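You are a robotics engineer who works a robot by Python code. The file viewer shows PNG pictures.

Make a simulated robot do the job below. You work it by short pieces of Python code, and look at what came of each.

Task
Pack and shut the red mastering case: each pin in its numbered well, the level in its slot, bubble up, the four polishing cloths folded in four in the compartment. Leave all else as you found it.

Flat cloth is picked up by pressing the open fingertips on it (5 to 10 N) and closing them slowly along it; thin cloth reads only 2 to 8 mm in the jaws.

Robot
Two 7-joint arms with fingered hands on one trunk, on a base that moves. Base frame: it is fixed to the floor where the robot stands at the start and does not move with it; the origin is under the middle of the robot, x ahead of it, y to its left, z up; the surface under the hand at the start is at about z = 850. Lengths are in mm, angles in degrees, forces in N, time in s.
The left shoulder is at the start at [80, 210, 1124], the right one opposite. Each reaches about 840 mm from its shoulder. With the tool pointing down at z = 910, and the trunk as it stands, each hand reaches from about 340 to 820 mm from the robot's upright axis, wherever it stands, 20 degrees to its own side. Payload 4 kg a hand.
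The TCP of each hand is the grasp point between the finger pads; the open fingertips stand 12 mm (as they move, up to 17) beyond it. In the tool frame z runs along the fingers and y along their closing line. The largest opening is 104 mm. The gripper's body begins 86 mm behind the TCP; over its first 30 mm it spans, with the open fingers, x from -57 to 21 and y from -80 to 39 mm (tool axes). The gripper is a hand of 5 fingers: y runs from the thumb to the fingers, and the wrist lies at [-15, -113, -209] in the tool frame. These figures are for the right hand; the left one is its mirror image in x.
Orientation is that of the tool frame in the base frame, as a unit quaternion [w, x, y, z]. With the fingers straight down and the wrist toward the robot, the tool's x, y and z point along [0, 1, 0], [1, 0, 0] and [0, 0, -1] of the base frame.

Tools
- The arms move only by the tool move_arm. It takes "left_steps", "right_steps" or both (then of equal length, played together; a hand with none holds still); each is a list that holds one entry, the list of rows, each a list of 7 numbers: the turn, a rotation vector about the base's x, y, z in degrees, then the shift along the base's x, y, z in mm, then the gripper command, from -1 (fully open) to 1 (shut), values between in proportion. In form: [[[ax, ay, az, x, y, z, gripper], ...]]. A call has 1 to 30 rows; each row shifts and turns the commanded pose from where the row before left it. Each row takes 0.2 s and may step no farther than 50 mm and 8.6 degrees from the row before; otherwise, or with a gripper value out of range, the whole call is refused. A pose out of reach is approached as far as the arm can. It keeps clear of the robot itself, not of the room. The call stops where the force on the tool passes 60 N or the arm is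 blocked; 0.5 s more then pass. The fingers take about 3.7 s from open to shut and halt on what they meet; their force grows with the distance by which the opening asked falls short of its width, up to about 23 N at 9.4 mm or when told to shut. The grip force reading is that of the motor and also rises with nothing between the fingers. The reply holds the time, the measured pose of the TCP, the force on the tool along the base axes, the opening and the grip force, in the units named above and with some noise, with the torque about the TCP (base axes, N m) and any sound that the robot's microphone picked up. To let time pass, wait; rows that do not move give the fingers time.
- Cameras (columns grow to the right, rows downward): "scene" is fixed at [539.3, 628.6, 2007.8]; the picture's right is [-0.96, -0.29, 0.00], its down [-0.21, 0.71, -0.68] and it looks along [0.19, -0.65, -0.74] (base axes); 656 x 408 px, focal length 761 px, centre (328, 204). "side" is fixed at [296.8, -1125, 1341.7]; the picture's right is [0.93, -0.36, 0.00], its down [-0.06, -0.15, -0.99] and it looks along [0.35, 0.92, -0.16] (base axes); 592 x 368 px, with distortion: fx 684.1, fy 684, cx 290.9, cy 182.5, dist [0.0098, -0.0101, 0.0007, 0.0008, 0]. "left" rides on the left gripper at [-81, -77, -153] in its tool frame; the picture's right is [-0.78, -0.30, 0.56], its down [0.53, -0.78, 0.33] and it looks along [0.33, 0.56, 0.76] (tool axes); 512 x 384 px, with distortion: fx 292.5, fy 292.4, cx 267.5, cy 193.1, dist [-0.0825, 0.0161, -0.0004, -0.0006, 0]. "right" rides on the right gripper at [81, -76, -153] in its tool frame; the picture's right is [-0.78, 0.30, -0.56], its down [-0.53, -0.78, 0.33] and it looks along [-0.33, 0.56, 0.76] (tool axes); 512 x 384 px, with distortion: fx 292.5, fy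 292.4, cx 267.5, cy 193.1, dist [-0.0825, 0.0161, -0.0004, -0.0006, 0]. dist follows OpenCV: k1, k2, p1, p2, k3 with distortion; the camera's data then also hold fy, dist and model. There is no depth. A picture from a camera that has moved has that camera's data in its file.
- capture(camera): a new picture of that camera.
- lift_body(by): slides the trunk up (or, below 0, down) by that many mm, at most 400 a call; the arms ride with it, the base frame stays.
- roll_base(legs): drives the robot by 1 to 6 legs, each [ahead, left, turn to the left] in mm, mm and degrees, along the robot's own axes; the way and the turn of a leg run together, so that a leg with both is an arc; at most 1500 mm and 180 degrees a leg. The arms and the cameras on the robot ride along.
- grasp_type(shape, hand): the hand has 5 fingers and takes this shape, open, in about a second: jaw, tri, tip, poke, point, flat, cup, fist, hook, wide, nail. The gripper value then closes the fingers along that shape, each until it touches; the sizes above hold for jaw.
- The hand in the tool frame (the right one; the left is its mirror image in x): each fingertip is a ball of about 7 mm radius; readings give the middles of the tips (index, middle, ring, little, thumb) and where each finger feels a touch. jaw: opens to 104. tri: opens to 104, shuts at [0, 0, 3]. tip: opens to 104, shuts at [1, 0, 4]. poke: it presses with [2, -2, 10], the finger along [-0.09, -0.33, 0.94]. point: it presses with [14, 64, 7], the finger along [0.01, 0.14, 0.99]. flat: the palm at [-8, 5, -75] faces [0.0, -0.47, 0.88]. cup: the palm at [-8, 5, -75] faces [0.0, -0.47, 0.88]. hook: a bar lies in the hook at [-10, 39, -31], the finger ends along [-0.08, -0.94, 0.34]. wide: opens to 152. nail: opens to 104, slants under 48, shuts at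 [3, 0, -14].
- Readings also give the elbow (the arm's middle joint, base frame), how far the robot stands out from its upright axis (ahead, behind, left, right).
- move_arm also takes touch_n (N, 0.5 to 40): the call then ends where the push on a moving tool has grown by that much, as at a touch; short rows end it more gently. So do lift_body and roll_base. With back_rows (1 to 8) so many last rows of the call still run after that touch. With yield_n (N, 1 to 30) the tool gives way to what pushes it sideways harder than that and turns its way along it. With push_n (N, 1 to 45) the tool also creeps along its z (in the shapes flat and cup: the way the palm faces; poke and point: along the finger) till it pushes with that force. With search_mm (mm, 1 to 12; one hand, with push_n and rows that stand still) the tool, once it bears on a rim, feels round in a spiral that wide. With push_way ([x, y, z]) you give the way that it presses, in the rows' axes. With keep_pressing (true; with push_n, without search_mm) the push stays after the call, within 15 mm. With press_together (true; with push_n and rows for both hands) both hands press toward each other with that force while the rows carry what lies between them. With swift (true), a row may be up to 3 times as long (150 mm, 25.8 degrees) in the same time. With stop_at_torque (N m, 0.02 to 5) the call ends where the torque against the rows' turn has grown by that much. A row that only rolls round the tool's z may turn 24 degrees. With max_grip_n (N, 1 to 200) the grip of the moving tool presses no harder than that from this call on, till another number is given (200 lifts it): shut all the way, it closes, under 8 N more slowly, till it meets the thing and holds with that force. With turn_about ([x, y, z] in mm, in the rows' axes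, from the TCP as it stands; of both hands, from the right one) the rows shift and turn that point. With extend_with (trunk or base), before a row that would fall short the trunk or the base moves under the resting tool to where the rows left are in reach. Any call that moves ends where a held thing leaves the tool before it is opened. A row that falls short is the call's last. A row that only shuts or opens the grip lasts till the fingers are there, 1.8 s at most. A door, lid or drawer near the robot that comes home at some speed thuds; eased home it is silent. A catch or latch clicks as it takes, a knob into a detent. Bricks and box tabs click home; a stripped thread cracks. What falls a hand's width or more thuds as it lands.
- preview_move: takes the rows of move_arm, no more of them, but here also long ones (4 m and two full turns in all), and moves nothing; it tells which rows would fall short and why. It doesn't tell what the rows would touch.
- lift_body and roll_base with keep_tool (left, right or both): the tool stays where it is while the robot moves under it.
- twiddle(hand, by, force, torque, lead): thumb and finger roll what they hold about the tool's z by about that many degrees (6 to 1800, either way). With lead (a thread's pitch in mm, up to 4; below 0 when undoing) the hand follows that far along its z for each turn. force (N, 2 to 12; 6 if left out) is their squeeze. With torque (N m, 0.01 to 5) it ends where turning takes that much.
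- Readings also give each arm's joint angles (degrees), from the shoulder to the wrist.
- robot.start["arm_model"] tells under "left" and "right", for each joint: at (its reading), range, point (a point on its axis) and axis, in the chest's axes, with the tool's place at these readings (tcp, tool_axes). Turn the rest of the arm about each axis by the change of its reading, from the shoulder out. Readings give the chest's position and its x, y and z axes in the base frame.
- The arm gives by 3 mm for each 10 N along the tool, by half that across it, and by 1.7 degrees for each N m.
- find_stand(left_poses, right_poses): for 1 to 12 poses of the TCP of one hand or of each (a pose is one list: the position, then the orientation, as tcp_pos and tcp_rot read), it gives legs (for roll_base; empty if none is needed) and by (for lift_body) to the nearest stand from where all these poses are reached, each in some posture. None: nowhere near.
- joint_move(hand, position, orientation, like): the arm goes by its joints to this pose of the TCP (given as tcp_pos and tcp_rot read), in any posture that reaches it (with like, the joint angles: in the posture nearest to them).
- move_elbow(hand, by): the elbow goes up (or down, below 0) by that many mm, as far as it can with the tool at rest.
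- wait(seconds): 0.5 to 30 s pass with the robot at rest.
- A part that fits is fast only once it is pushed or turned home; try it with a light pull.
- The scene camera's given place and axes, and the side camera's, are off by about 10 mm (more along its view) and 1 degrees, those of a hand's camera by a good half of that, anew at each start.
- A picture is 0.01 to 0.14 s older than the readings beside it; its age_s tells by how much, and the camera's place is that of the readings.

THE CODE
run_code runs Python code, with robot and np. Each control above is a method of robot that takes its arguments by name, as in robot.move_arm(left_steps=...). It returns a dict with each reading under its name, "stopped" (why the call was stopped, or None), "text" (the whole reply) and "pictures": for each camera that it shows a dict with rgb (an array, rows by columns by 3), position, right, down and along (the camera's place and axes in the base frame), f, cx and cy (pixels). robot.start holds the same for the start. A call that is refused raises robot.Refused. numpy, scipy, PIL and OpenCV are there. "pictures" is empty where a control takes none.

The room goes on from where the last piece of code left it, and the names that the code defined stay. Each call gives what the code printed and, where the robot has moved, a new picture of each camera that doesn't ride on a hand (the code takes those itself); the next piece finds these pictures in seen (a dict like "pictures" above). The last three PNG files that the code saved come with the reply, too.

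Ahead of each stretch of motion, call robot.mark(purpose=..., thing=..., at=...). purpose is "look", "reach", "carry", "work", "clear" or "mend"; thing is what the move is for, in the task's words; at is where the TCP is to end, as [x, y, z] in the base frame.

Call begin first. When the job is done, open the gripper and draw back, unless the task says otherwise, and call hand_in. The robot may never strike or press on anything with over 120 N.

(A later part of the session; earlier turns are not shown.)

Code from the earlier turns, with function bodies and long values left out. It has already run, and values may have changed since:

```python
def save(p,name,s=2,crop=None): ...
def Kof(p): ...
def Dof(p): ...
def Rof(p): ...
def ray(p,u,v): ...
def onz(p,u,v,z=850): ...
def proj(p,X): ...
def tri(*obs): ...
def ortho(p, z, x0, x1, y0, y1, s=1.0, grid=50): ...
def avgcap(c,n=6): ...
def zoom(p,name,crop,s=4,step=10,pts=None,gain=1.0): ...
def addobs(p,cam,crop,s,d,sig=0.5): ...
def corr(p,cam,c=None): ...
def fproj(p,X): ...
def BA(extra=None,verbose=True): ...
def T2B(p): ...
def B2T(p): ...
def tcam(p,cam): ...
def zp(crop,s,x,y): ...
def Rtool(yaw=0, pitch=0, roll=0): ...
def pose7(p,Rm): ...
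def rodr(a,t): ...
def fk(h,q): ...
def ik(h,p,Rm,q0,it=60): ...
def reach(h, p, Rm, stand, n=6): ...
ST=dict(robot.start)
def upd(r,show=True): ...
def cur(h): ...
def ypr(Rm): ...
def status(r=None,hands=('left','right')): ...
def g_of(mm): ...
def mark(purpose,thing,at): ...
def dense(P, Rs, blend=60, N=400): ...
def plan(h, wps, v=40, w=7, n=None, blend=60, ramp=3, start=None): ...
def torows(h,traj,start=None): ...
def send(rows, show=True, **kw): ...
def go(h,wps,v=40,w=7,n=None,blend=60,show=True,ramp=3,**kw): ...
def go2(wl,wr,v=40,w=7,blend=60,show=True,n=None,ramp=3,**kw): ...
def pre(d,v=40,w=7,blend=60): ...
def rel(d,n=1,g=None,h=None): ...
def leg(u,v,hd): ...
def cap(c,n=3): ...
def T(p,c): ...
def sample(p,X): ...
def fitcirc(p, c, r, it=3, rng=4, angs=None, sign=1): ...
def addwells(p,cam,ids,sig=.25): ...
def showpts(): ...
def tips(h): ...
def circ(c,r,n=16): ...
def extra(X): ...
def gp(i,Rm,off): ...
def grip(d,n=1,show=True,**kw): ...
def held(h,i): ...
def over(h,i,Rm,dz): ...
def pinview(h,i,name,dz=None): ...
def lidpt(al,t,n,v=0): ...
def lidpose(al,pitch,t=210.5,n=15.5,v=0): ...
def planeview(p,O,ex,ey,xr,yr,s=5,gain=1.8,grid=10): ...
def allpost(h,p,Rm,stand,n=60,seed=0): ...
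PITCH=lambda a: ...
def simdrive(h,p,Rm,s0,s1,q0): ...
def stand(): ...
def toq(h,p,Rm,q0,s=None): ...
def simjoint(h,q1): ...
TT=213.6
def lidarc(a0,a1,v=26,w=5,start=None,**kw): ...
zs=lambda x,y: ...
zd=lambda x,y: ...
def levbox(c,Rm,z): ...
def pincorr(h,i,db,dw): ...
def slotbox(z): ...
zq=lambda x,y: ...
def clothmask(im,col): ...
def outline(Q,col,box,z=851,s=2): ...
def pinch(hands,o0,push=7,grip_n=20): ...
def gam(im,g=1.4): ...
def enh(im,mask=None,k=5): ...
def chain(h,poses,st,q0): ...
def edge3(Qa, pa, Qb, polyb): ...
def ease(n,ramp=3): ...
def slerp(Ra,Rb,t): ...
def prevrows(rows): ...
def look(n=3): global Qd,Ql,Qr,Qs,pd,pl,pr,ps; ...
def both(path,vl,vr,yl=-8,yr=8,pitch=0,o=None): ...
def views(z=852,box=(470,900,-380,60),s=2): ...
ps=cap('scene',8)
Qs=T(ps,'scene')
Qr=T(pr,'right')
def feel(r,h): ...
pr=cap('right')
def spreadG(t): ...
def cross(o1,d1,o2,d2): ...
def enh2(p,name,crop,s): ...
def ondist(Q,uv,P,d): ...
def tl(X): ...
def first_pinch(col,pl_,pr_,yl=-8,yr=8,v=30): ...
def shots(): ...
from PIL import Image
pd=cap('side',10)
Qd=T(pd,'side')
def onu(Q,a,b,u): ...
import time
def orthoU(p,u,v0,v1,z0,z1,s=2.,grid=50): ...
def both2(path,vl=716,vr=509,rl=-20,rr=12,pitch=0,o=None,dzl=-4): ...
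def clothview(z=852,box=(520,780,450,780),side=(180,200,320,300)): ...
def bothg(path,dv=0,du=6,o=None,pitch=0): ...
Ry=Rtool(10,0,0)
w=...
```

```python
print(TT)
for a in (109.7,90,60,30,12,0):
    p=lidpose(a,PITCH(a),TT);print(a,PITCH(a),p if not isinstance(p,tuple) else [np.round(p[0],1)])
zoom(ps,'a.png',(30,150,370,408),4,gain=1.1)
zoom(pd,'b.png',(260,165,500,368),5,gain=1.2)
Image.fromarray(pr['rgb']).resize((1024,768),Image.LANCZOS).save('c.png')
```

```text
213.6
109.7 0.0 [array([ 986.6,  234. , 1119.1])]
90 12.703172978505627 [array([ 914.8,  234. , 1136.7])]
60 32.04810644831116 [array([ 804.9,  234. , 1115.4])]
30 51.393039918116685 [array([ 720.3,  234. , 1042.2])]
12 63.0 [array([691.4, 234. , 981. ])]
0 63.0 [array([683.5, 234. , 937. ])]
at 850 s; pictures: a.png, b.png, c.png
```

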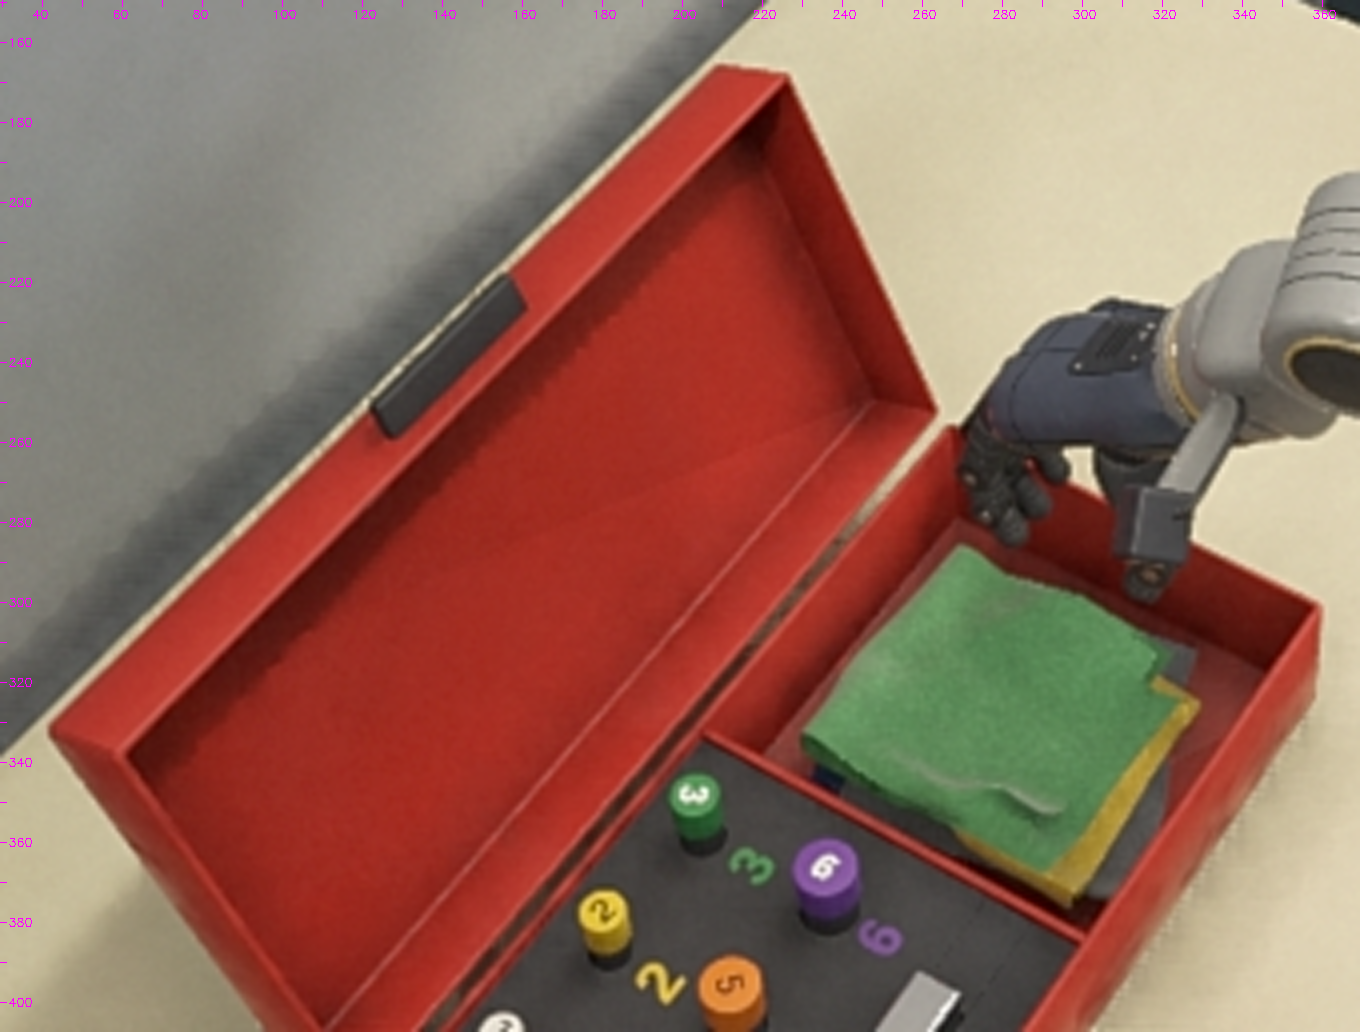

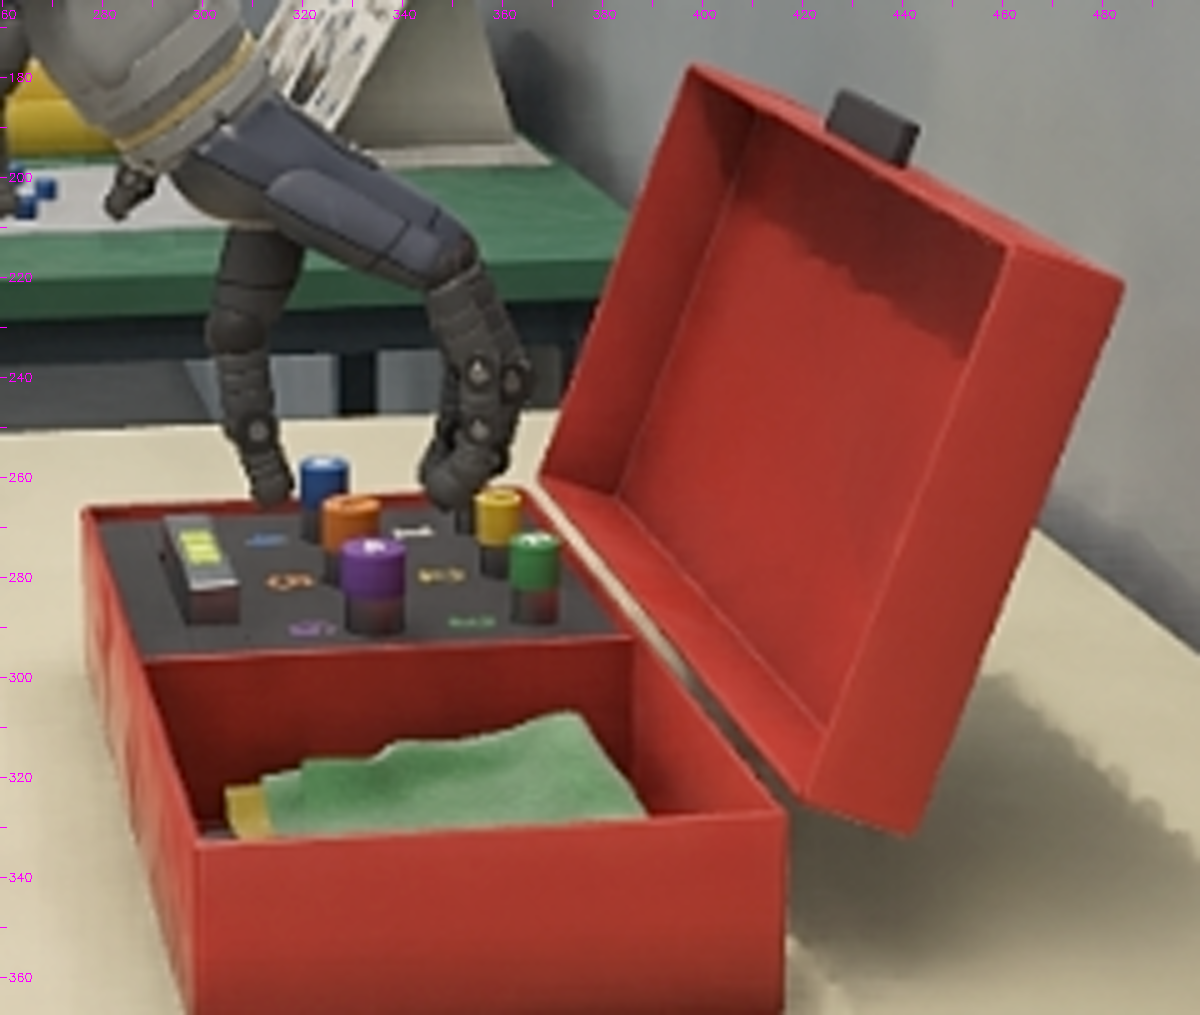

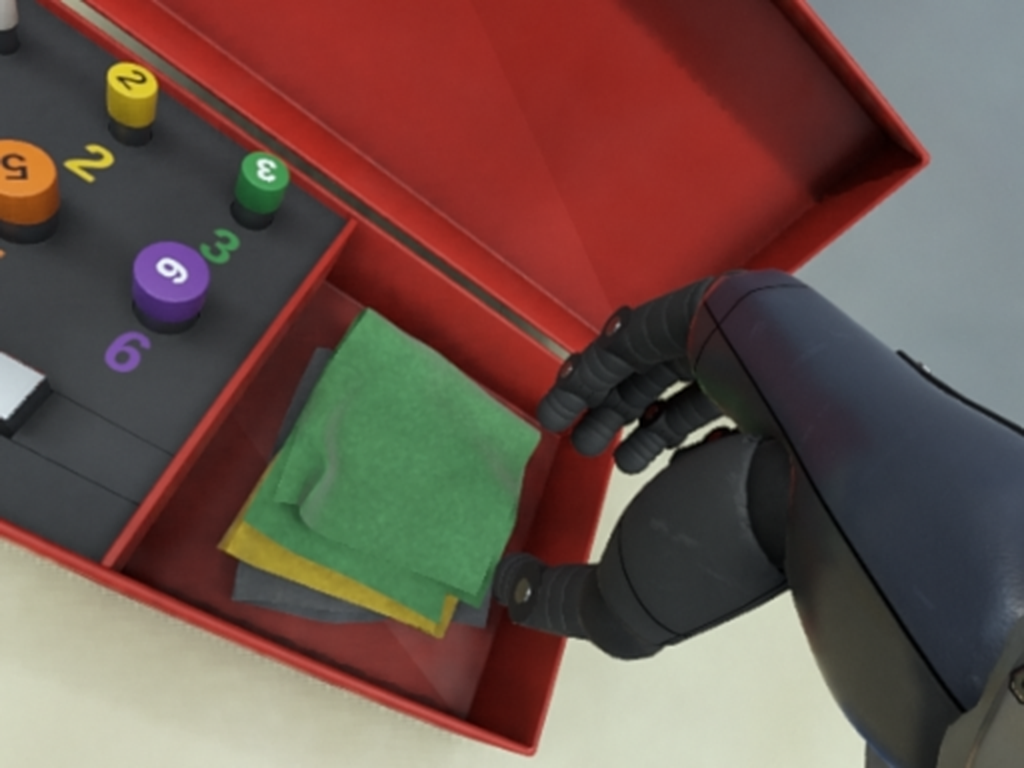

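```python
qr=ST['right_joint angles'];print(qr)
P2=lambda a: float(np.interp(a,[0,12,109.7],[70,63,0]))
for st in [(243,536,0.,1230),(300,520,-8.,1230),(320,480,-10.,1230)]:
    print(st)
    poses=[((850,200,1120),Rtool(0,0,0)),((987,234,1160),Rtool(0,0,0))]+[lidpose(a,P2(a),TT) for a in (109.7,100,90,75,60,45,30,20,12,6,0)]
    chain('right',poses,st,qr)
w=[((830,200,1140),Rtool(0,0,0),None),((985,234,1165),Rtool(0,0,0),None),lidpose(109.7,0,TT)]
pre({'right':w},v=40)
```

```text
[77.6, 97.3, -97.3, 90.4, 87.3, -46.5, 16.2]
(243, 536, 0.0, 1230)
    r [ 850  200 1120] [ 0. -0.  0.] err 0.0 q [ 57. 107. -91.  75.  94. -58.  21.] elb [ 457.   74. 1317.]
    r [ 987  234 1160] [ 0. -0.  0.] err 0.1 q [ 23. 104. -92.  22.  97. -66.   0.] elb [ 580.  197. 1306.]
    r [ 987.  234. 1119.] [ 0. -0.  0.] err 0.1 q [ 25. 101. -93.  28.  96. -61.   4.] elb [ 577.  183. 1288.]
    r [ 952.  234. 1131.] [0.  6.3 0. ] err 0.0 q [ 40. 104. -94.  54.  91. -53.  18.] elb [ 531.  126. 1304.]
    r [ 915.  234. 1137.] [ 0.  12.7  0. ] err 0.0 q [ 51. 107. -95.  73.  85. -45.  31.] elb [ 485.   92. 1319.]
    r [ 858.  234. 1133.] [ 0.  22.4  0. ] err 0.1 q [ 65. 109. -96.  95.  63. -35.  55.] elb [ 421.   62. 1330.]
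    r [ 805.  234. 1115.] [ 0. 32.  0.] err 0.0 q [ 77.  97. -94. 113.  31. -37.  72.] elb [ 365.   32. 1269.]
    r [ 758.  234. 1084.] [ 0.  41.7  0. ] err 0.2 q [  91.   76. -100.  124.    2.  -35.   74.] elb [ 295.   35. 1161.]
    r [ 720.  234. 1042.] [ 0.  51.4  0. ] err 0.1 q [ 107.   63. -119.  124.  -46.  -27.  100.] elb [ 224.   73. 1102.]
    r [ 702.  234. 1009.] [ 0.  57.8  0. ] err 0.0 q [ 107.   66. -134.  118.  -83.  -39.  132.] elb [ 225.   64. 1120.]
    r [691. 234. 981.] [ 0. 63.  0.] err 0.0 q [ 107.   63. -141.  111.  -98.  -49.  143.] elb [ 228.   69. 1106.]
    r [686. 234. 959.] [ 0.  66.5  0. ] err 0.1 q [ 106.   59. -145.  104. -105.  -56.  148.] elb [ 235.   74. 1092.]
    r [683. 234. 937.] [ 0. 70.  0.] err 0.0 q [ 105.   56. -147.   97. -111.  -63.  153.] elb [ 244.   81. 1075.]
(300, 520, -8.0, 1230)
    r [ 850  200 1120] [ 0. -0.  0.] err 0.1 q [ 52. 109. -90.  84.  92. -58.  29.] elb [ 470.   46. 1327.]
    r [ 987  234 1160] [ 0. -0.  0.] err 0.1 q [ 22. 106. -92.  40.  95. -65.  12.] elb [ 587.  143. 1316.]
    r [ 987.  234. 1119.] [ 0. -0.  0.] err 0.0 q [ 23. 103. -94.  44.  93. -60.  15.] elb [ 586.  134. 1299.]
    r [ 952.  234. 1131.] [0.  6.3 0. ] err 0.0 q [ 35. 106. -95.  64.  88. -53.  27.] elb [ 544.   92. 1316.]
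    r [ 915.  234. 1137.] [ 0.  12.7  0. ] err 0.0 q [ 45. 109. -95.  82.  81. -46.  40.] elb [ 500.   65. 1332.]
    r [ 858.  234. 1133.] [ 0.  22.4  0. ] err 0.0 q [ 58. 110. -95. 103.  58. -38.  63.] elb [ 440.   37. 1337.]
    r [ 805.  234. 1115.] [ 0. 32.  0.] err 0.2 q [ 70.  98. -95. 120.  28. -42.  78.] elb [ 388.    8. 1277.]
    r [ 758.  234. 1084.] [ 0.  41.7  0. ] err 0.0 q [  84.   78. -104.  130.   -4.  -41.   81.] elb [ 319.    9. 1172.]
    r [ 720.  234. 1042.] [ 0.  51.4  0. ] err 0.1 q [ 107.   58. -126.  130.  -47.  -26.   91.] elb [ 223.   74. 1080.]
    r [ 702.  234. 1009.] [ 0.  57.8  0. ] err 0.1 q [ 107.   62. -140.  123.  -88.  -38.  128.] elb [ 221.   61. 1103.]
    r [691. 234. 981.] [ 0. 63.  0.] err 1.6 q [ 107.   60. -147.  115. -104.  -47.  141.] elb [ 224.   64. 1094.]
    r [686. 234. 959.] [ 0.  66.5  0. ] err 13.3 q [ 107.   56. -147.  107. -114.  -50.  150.] elb [ 228.   72. 1079.]
    r [683. 234. 937.] [ 0. 70.  0.] err 20.2 q [ 107.   52. -147.   98. -124.  -55.  158.] elb [ 233.   84. 1058.]
(320, 480, -10.0, 1230)
    r [ 850  200 1120] [ 0. -0.  0.] err 0.0 q [ 48. 111. -90.  90.  89. -59.  38.] elb [ 490.   12. 1337.]
    r [ 987  234 1160] [ 0. -0.  0.] err 0.1 q [ 19. 108. -93.  47.  93. -65.  21.] elb [ 599.  105. 1323.]
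    r [ 987.  234. 1119.] [ 0. -0.  0.] err 0.0 q [ 20. 104. -95.  51.  91. -61.  23.] elb [ 599.   97. 1307.]
    r [ 952.  234. 1131.] [0.  6.3 0. ] err 0.0 q [ 31. 108. -95.  70.  85. -54.  36.] elb [ 561.   60. 1326.]
    r [ 915.  234. 1137.] [ 0.  12.7  0. ] err 0.0 q [ 40. 112. -96.  86.  77. -48.  50.] elb [ 522.   35. 1343.]
    r [ 858.  234. 1133.] [ 0.  22.4  0. ] err 0.0 q [ 52. 113. -95. 108.  54. -44.  73.] elb [ 470.    8. 1349.]
    r [ 805.  234. 1115.] [ 0. 32.  0.] err 0.1 q [ 62. 103. -96. 125.  24. -50.  89.] elb [ 431.  -23. 1298.]
    r [ 758.  234. 1084.] [ 0.  41.7  0. ] err 0.0 q [  72.   85. -110.  135.  -11.  -55.   94.] elb [ 384.  -38. 1209.]
    r [ 720.  234. 1042.] [ 0.  51.4  0. ] err 0.1 q [  88.   67. -134.  134.  -55.  -50.  103.] elb [ 304.  -16. 1128.]
    r [ 702.  234. 1009.] [ 0.  57.8  0. ] err 1.5 q [ 102.   59. -147.  126.  -84.  -45.  118.] elb [ 250.   18. 1090.]
    r [691. 234. 981.] [ 0. 63.  0.] err 23.5 q [ 107.   56. -147.  118. -103.  -40.  135.] elb [ 233.   35. 1077.]
    r [686. 234. 959.] [ 0.  66.5  0. ] err 35.6 q [ 107.   54. -147.  110. -117.  -43.  148.] elb [ 236.   42. 1066.]
    r [683. 234. 937.] [ 0. 70.  0.] err 43.0 q [ 107.   49. -147.  100. -130.  -50.  160.] elb [ 242.   55. 1046.]
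12 rows: every row is in reach
right fingertips at the last pose, as now bent (base frame): [[1043.0, -23.0, 1116.0], [1039.0, -40.0, 1116.0], [1035.0, -56.0, 1120.0], [1033.0, -71.0, 1131.0], [985.0, -14.0, 1116.0]]
at 850 s; pictures: scene, side
```

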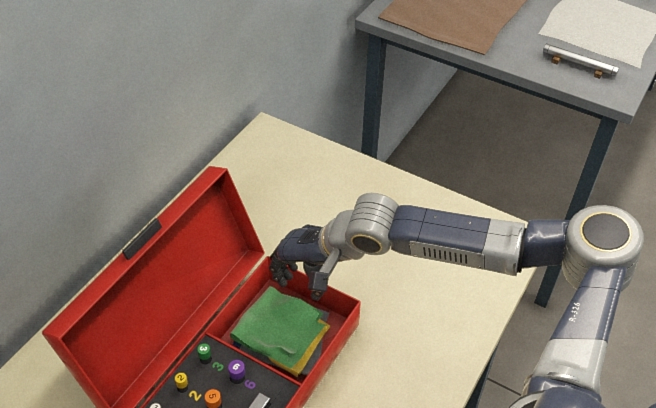

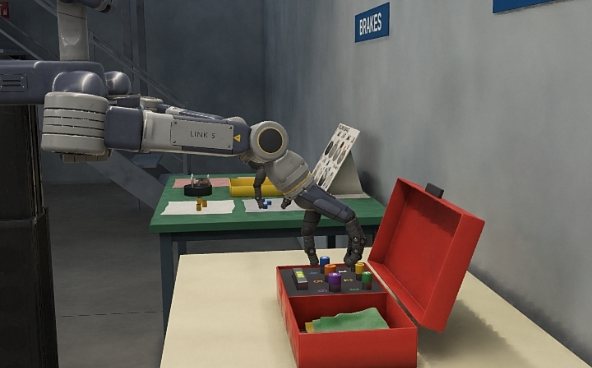

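```python
P2=lambda a: float(np.interp(a,[0,12,109.7],[66,61,0]))
traj=[((830,205,1140),Rtool(0,0,0),g_of(28)),((980,238,1165),Rtool(0,0,0),g_of(28)),(*lidpose(109.7,0,TT,v=4),g_of(28))]+[(*lidpose(a,P2(a),TT,v=4),1.) for a in np.linspace(109.7,0,27)[1:]]
traj=[(np.array(p,float),Rm,g) for p,Rm,g in traj]
rows=torows('right',traj)
print(len(rows));print(robot.preview_move(right_steps=[rows])['text'])
pts=np.array([lidpt(109.7,t,n,v) for t in (202,219) for n in (11,20) for v in (-40,40)]+[lidpt(109.7,202,n,v) for n in (0,41) for v in (-199,199)])
zoom(ps,'a.png',(100,195,190,280),10,gain=1.3,pts=proj(Qs,pts))
zoom(pd,'b.png',(390,165,490,230),10,gain=1.3,pts=proj(Qd,pts))
```

```text
29
every row is in reach
right fingertips at the last pose, as now bent (base frame): [[738.0, 60.0, 962.0], [734.0, 43.0, 962.0], [726.0, 28.0, 964.0], [712.0, 16.0, 970.0], [712.0, 60.0, 908.0]]
at 850 s; pictures: scene, side, a.png, b.png
```

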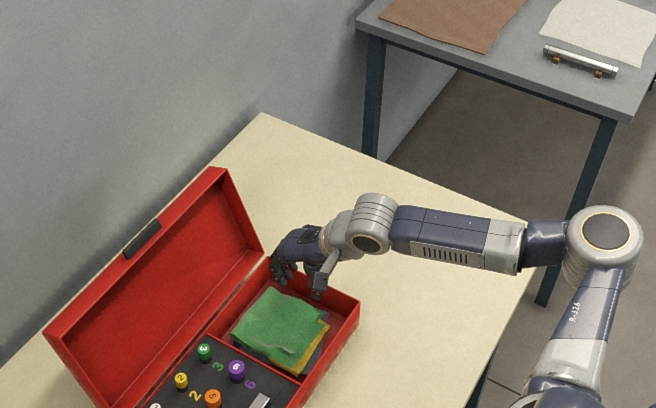

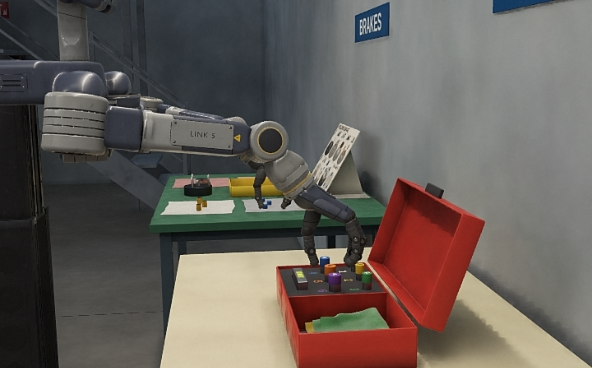

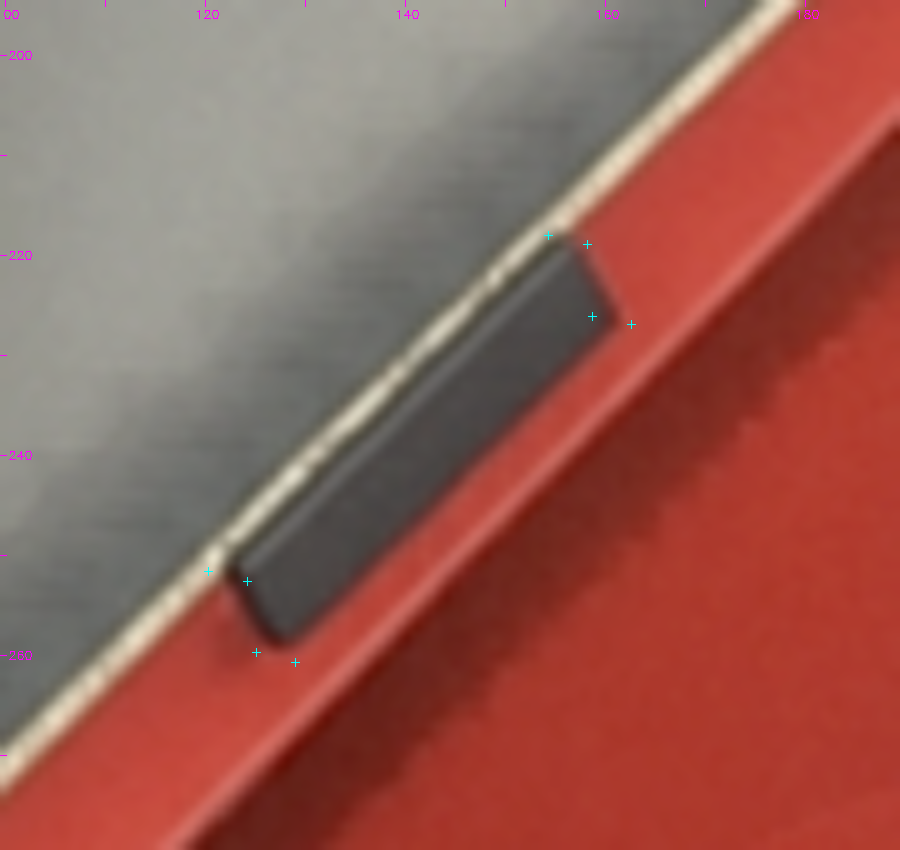

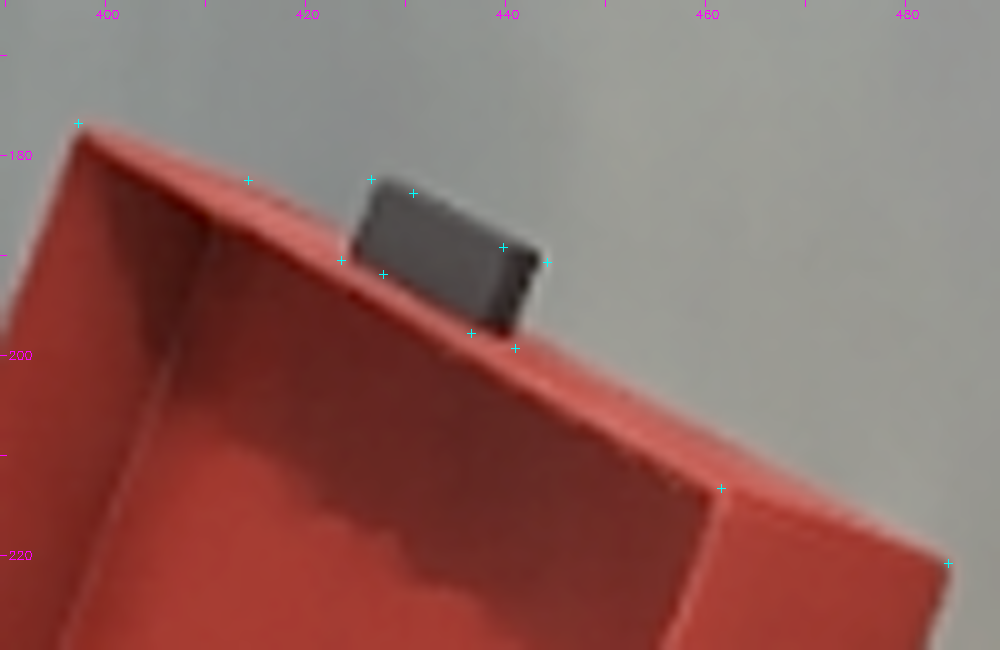

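```python
TR=214.3
pg=lidpose(109.7,0,TR,v=4)
mark('reach','lid of the mastering case',pg[0])
w=[((830,205,1140),Rtool(0,0,0),28),((986,238,1165),Rtool(0,0,0),28),(pg[0]+[1,0,14],pg[1],28)]
r=go('right',w,v=36,blend=30,show=False)
r=go('right',[(pg[0]+[1,0,0],pg[1],28)],v=7,touch_n=8)
feel(r,'right')
look(3)
zoom(pr,'a.png',(150,130,400,350),4,gain=1.5)
zoom(pd,'b.png',(390,140,490,230),9,gain=1.3)
```

```text
> right_touch: [-, -, -, -, [-0.3, -19.0, 9.1]]
  > right joints allow a turn about the tool's z of: [50.0, -20.0]
t 854.7 base [242.9 533.9] 0.0 chest z 1231.7
  l [719.4 794.3 989.2] [ -8.3  -0.2 -14.8] F [ 0.3 -0.7  1.6] gap 43.9 gf 0.0 elb [ 367. 1042. 1232.] q [78, 89, -99, 107, 84, -42, 28]
  r [ 987.4  238.6 1121. ] [0.1 0.4 0.1] F [ 1.1 -0.5  2. ] gap 28.3 gf 0.1 elb [ 580.  178. 1263.] q [26, 97, -77, 31, 79, -65, 5]
  tips [[6.1, 20.1, 3.6], [-10.8, 20.7, 3.8], [-28.3, 21.4, 0.0], [-43.4, 24.4, -12.2], [-0.5, -20.9, 3.6]] touch [None, None, None, None, [-0.3, -19.0, 9.1]] torque(tool) [ 0.2 -0.1  0.1] mean F None
at 855 s; pictures: scene, side, a.png, b.png
```

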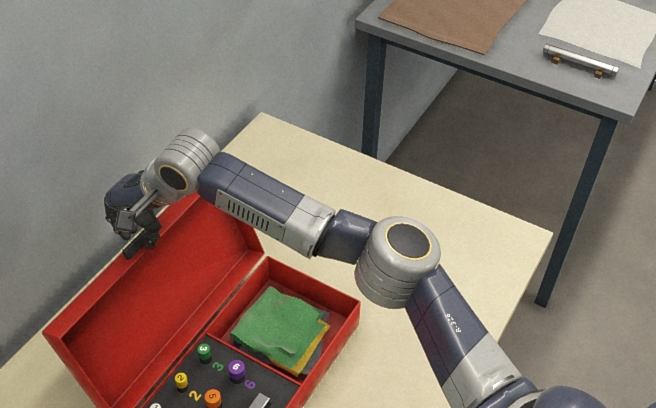

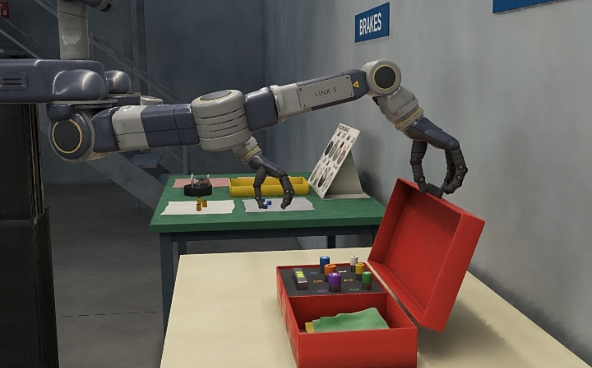

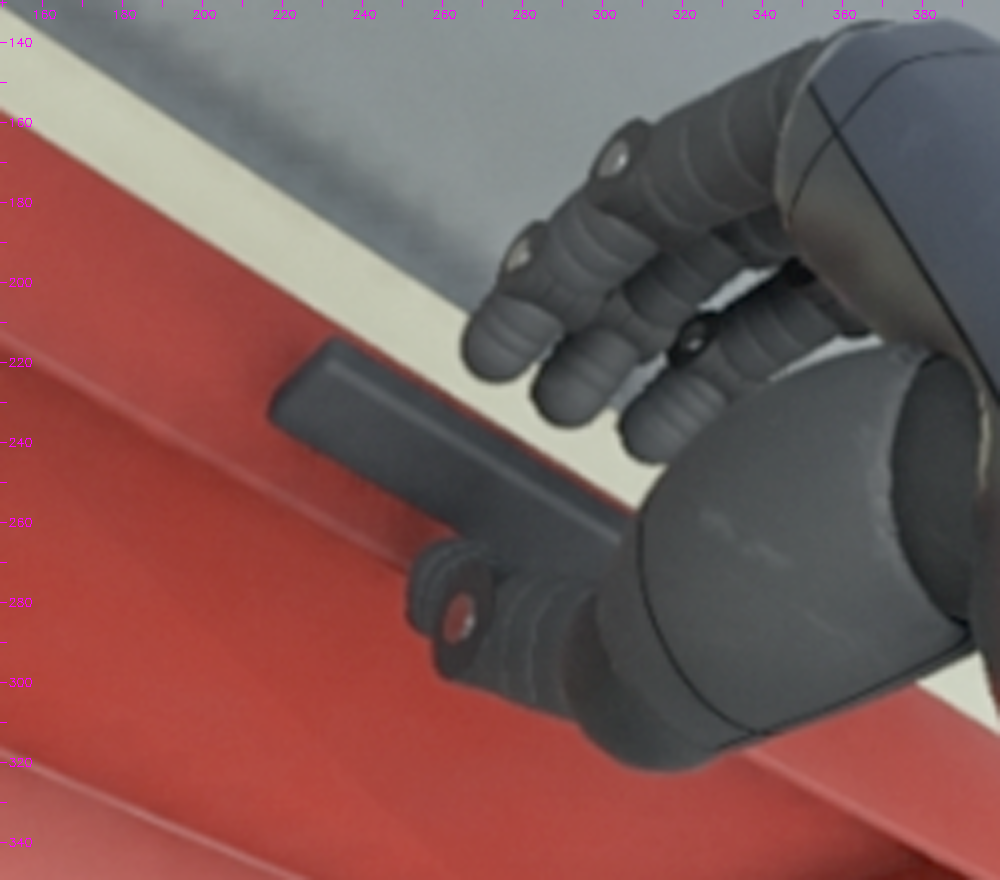

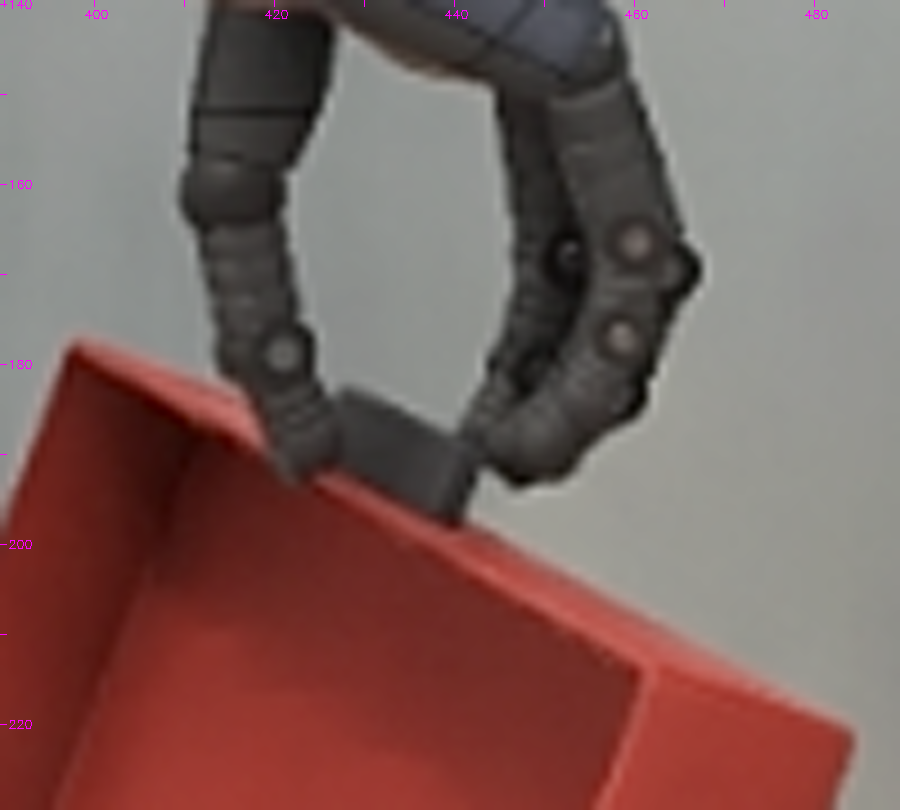

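```python
r=send({'right':[[0]*6+[g_of(16)]]+rel((-0.5,0,-2),1,g_of(12),'right')+[[0]*6+[1.]]*2},max_grip_n=10)
feel(r,'right')
print(np.round(lidpose(109.7,0,TT,v=4)[0],1))
look(2)
zoom(pr,'a.png',(150,130,400,350),4,gain=1.5)
zoom(pd,'b.png',(390,140,490,230),9,gain=1.3)
```

```text
> right_touch: [[6.3, 6.0, 0.6], -, [-28.4, 6.4, -2.7], -, [-3.9, -16.6, 10.8]]
  > right joints allow a turn about the tool's z of: [50.0, -20.0]
t 856.6 base [242.9 533.9] 0.0 chest z 1231.7
  l [719.  794.4 989.4] [ -8.3  -0.1 -14.9] F [ 0.5 -0.8  1.6] gap 43.9 gf 0.0 elb [ 368. 1042. 1232.] q [77, 89, -99, 107, 84, -42, 28]
  r [ 984.7  238.6 1121.1] [ 0.1 -0.2 -0.1] F [-3.7 -0.4  5.4] gap 19.1 gf 10.0 elb [ 581.  180. 1263.] q [25, 97, -77, 30, 79, -66, 5]
  tips [[6.1, 11.2, 2.4], [-11.2, 13.4, 3.3], [-27.9, 12.4, 0.0], [-43.1, 14.2, -12.1], [-0.2, -15.8, 2.2]] touch [[6.3, 6.0, 0.6], None, [-28.4, 6.4, -2.7], None, [-3.9, -16.6, 10.8]] torque(tool) [ 0.4 -0.1  0.2] mean F [-3.71, 0.74, 5.53]
[ 986.6  238.  1119.1]
at 857 s; pictures: scene, side, a.png, b.png
```

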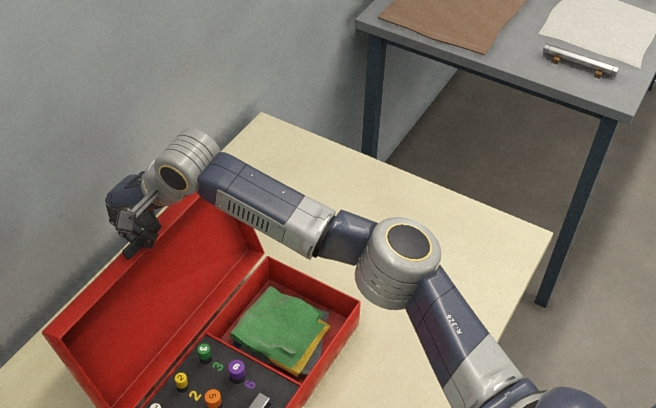

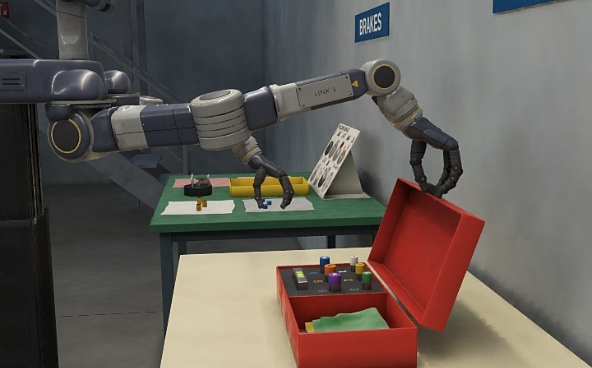

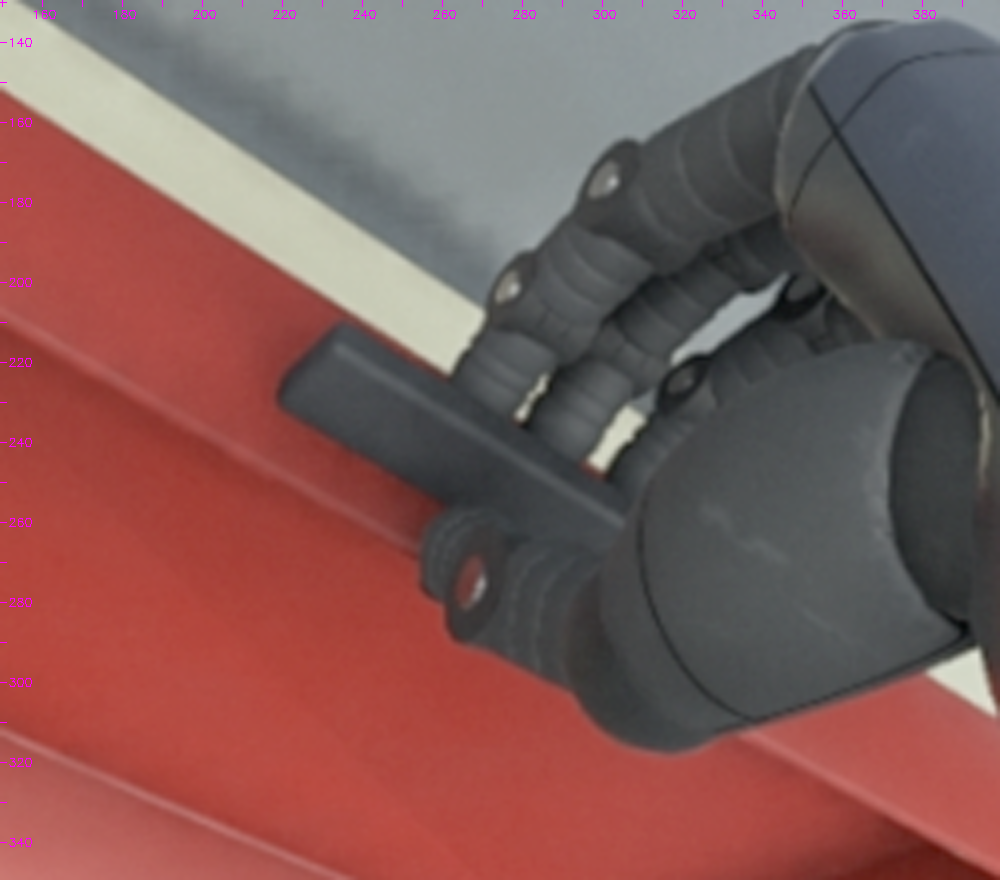

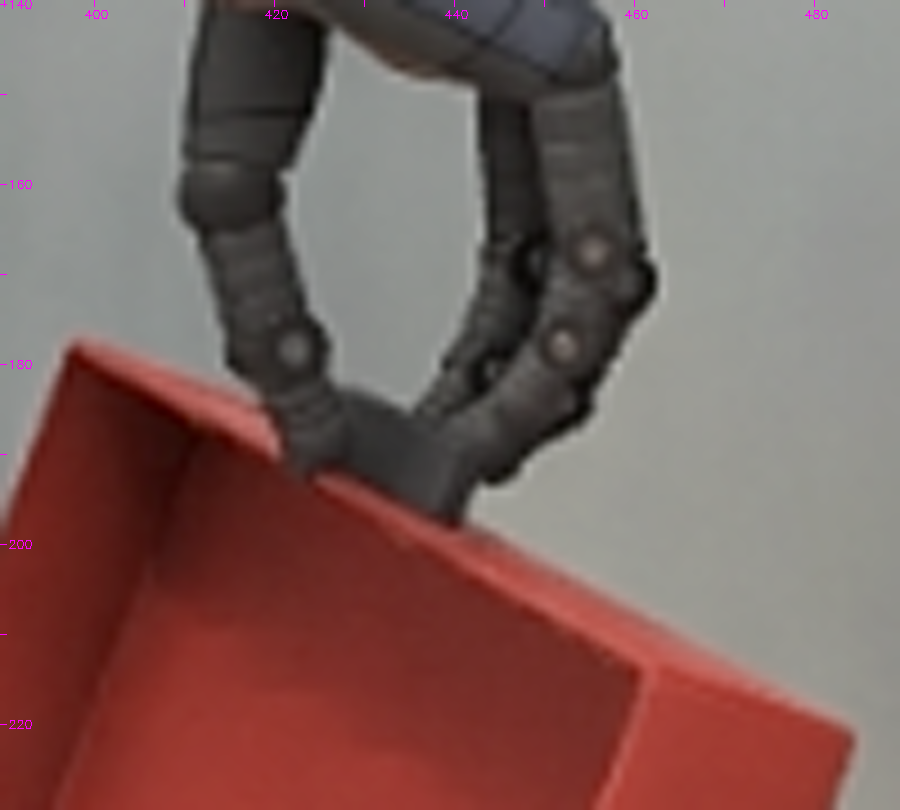

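```python
P3=lambda a: float(np.interp(a,[0,12,88,109.7],[66,61,6,0]))
def arcR(a0,a1,start,v=26,w=5,t=TT,ramp=3,**kw):
    al=np.linspace(a0,a1,max(3,int(abs(a1-a0)/5)+1))[1:]
    return send({'right':torows('right',plan('right',[lidpose(a,P3(a),t,v=4) for a in al],v,w,None,9,ramp,start),start)},**kw)
s0=(pg[0]+[0.5,0,-2],pg[1])
mark('work','lid of the mastering case',lidpose(0,66,TT,v=4)[0])
r=arcR(109.7,88,s0,v=18)
feel(r,'right')
look(2)
zoom(pr,'a.png',(150,130,400,350),4,gain=1.5)
zoom(pd,'b.png',(350,130,460,230),8,gain=1.3)
```

```text
> right_touch: [[6.4, 4.7, 2.3], [-11.0, 5.1, 3.4], [-27.0, 6.1, -1.2], -, [0.4, -2.0, 2.4]]
  > right joints allow a turn about the tool's z of: [100.0, -70.0]
t 858.7 base [242.8 534. ] 0.0 chest z 1227.5
  l [719.8 794.3 989.1] [ -8.3  -0.2 -14.8] F [ 0.3 -0.3  1.5] gap 43.9 gf 0.0 elb [ 367. 1042. 1230.] q [77, 90, -98, 107, 85, -43, 28]
  r [ 906.7  238.8 1138.2] [0.  6.1 0. ] F [ 1.7 -0.2  3.8] gap 9.9 gf 10.0 elb [ 508.   93. 1259.] q [47, 97, -77, 69, 75, -65, 24]
  tips [[6.2, 9.2, 3.1], [-11.2, 11.3, 4.7], [-26.1, 12.1, 1.0], [-43.3, 9.7, -11.4], [-0.1, -7.4, 0.9]] touch [[6.4, 4.7, 2.3], [-11.0, 5.1, 3.4], [-27.0, 6.1, -1.2], None, [0.4, -2.0, 2.4]] torque(tool) [ 0.1  0.  -0. ] mean F None
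at 859 s; pictures: scene, side, a.png, b.png
```

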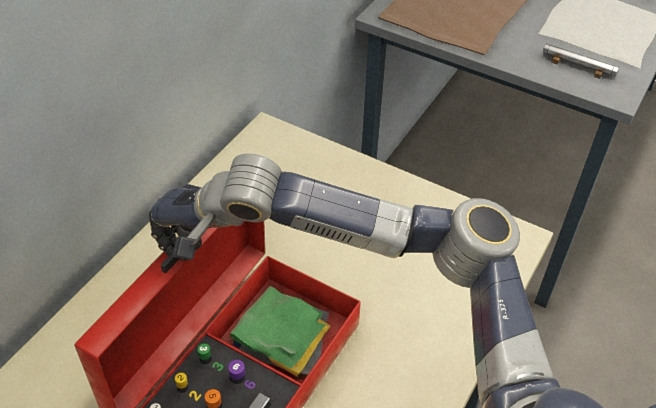

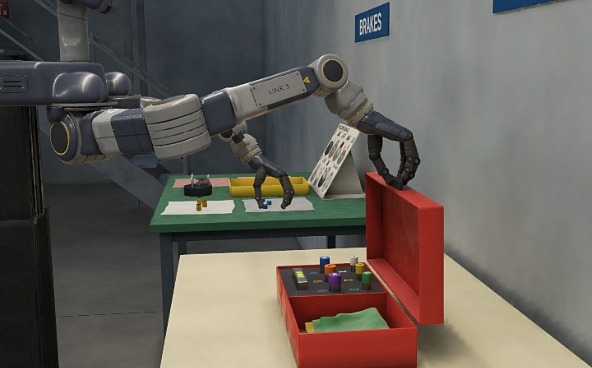

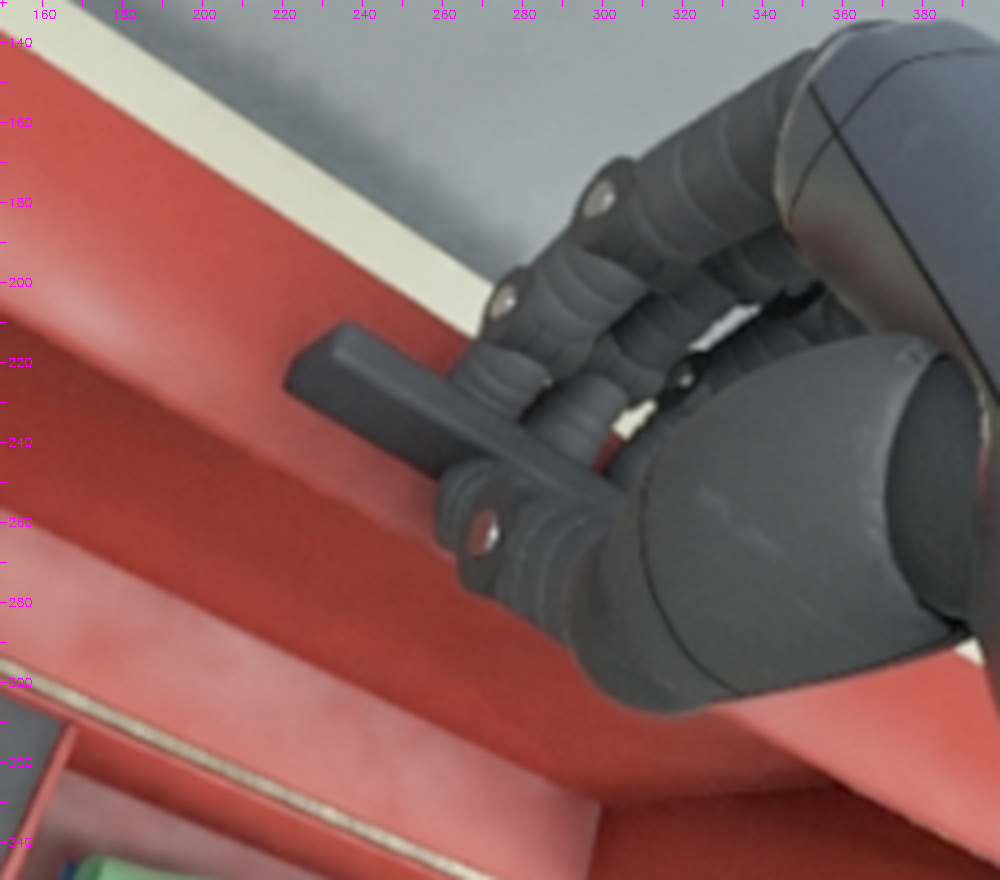

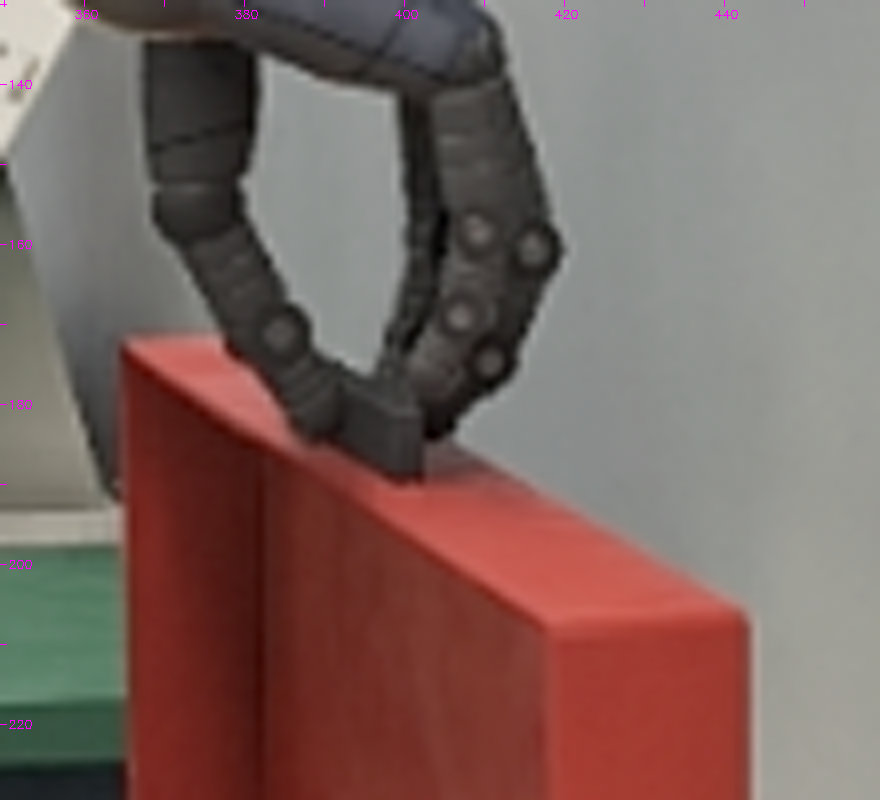

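```python
s1=lidpose(88,P3(88),TT,v=4)
P4=lambda a: float(np.interp(a,[0,12,30,60,88],[67,64,53,30,6]))
T4=lambda a: float(np.interp(a,[0,30,70,88],[212,212.3,212.6,TT]))
LP=lambda a: lidpose(a,P4(a),T4(a),v=4)
rows=torows('right',plan('right',[LP(a) for a in np.linspace(88,8,17)[1:]],24,4.5,None,9,3,s1),s1)
print(len(rows),robot.preview_move(right_steps=[rows])['text'])
```

```text
17 every row is in reach
right fingertips at the last pose, as now bent (base frame): [[736.0, 61.0, 973.0], [733.0, 44.0, 974.0], [726.0, 30.0, 976.0], [710.0, 17.0, 979.0], [725.0, 58.0, 958.0]]
at 859 s; pictures: scene, side
```

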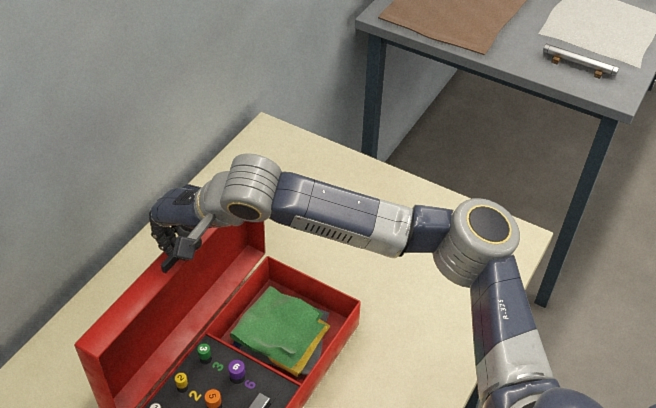

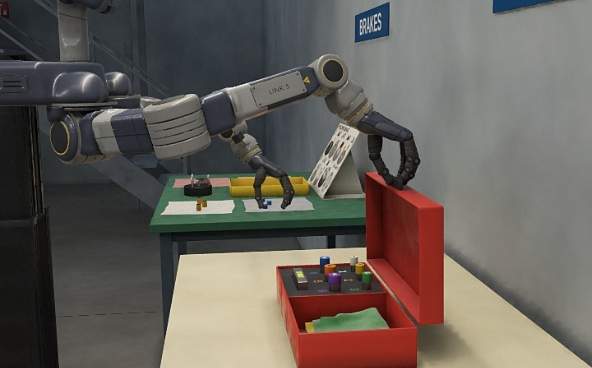

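```python
rows=torows('right',plan('right',[LP(a) for a in np.linspace(88,8,17)[1:]],17,3.3,None,9,3,s1),s1)
r=send({'right':rows})
feel(r,'right');print(r['text'][-400:])
look(2)
zoom(pr,'a.png',(100,100,420,384),3,gain=1.5)
zoom(pd,'b.png',(150,200,430,368),4,gain=1.3)
```

```text
> right_touch: [[6.3, 3.9, 4.1], [-12.6, 4.2, 4.9], -, -, [-0.2, -6.6, 0.0]]
  > right joints allow a turn about the tool's z of: [140.0, -90.0]
t 863.6 base [242.9 533.9] 0.0 chest z 1229.9
  l [719.7 793.7 989.1] [ -8.3  -0.3 -14.7] F [-0.9  0.4  0.4] gap 43.9 gf 0.0 elb [ 368. 1042. 1231.] q [77, 90, -99, 107, 84, -42, 28]
  r [687.1 239.  966.7] [-0.7 65.1  1. ] F [-3.1 -2.9 -2.7] gap 8.5 gf 9.7 elb [ 269.   50. 1120.] q [98, 65, -147, 108, -95, -62, 144]
  tips [[5.5, 9.3, 3.2], [-11.0, 9.3, 2.5], [-26.4, 9.2, -0.1], [-42.6, 8.4, -12.4], [0.0, -10.8, 2.2]] touch [[6.3, 3.9, 4.1], [-12.6, 4.2, 4.9], None, None, [-0.2, -6.6, 0.0]] torque(tool) [-0.1  0.1 -0.4] mean F None
 65.3, -146.9, 107.5, -95.2, -62.5, 144.2]
right_elbow: [273.0, -19.0, 1120.0]
right joints allow a turn about the tool's z of: [140.0, -90.0]
trunk travel left (down, up): [-605.0, 235.0]
robot x, y, heading: [369.6, 455.4, -14.6]
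stands out: [550.0, 270.0, 570.0, 560.0]
chest position: [368.7, 457.0, 1229.9]
chest axes: [[0.9672, -0.254, -0.0013], [0.254, 0.9672, 0.0002], [0.0012, -0.0005, 1.0]]
at 864 s; pictures: scene, side, a.png, b.png
```

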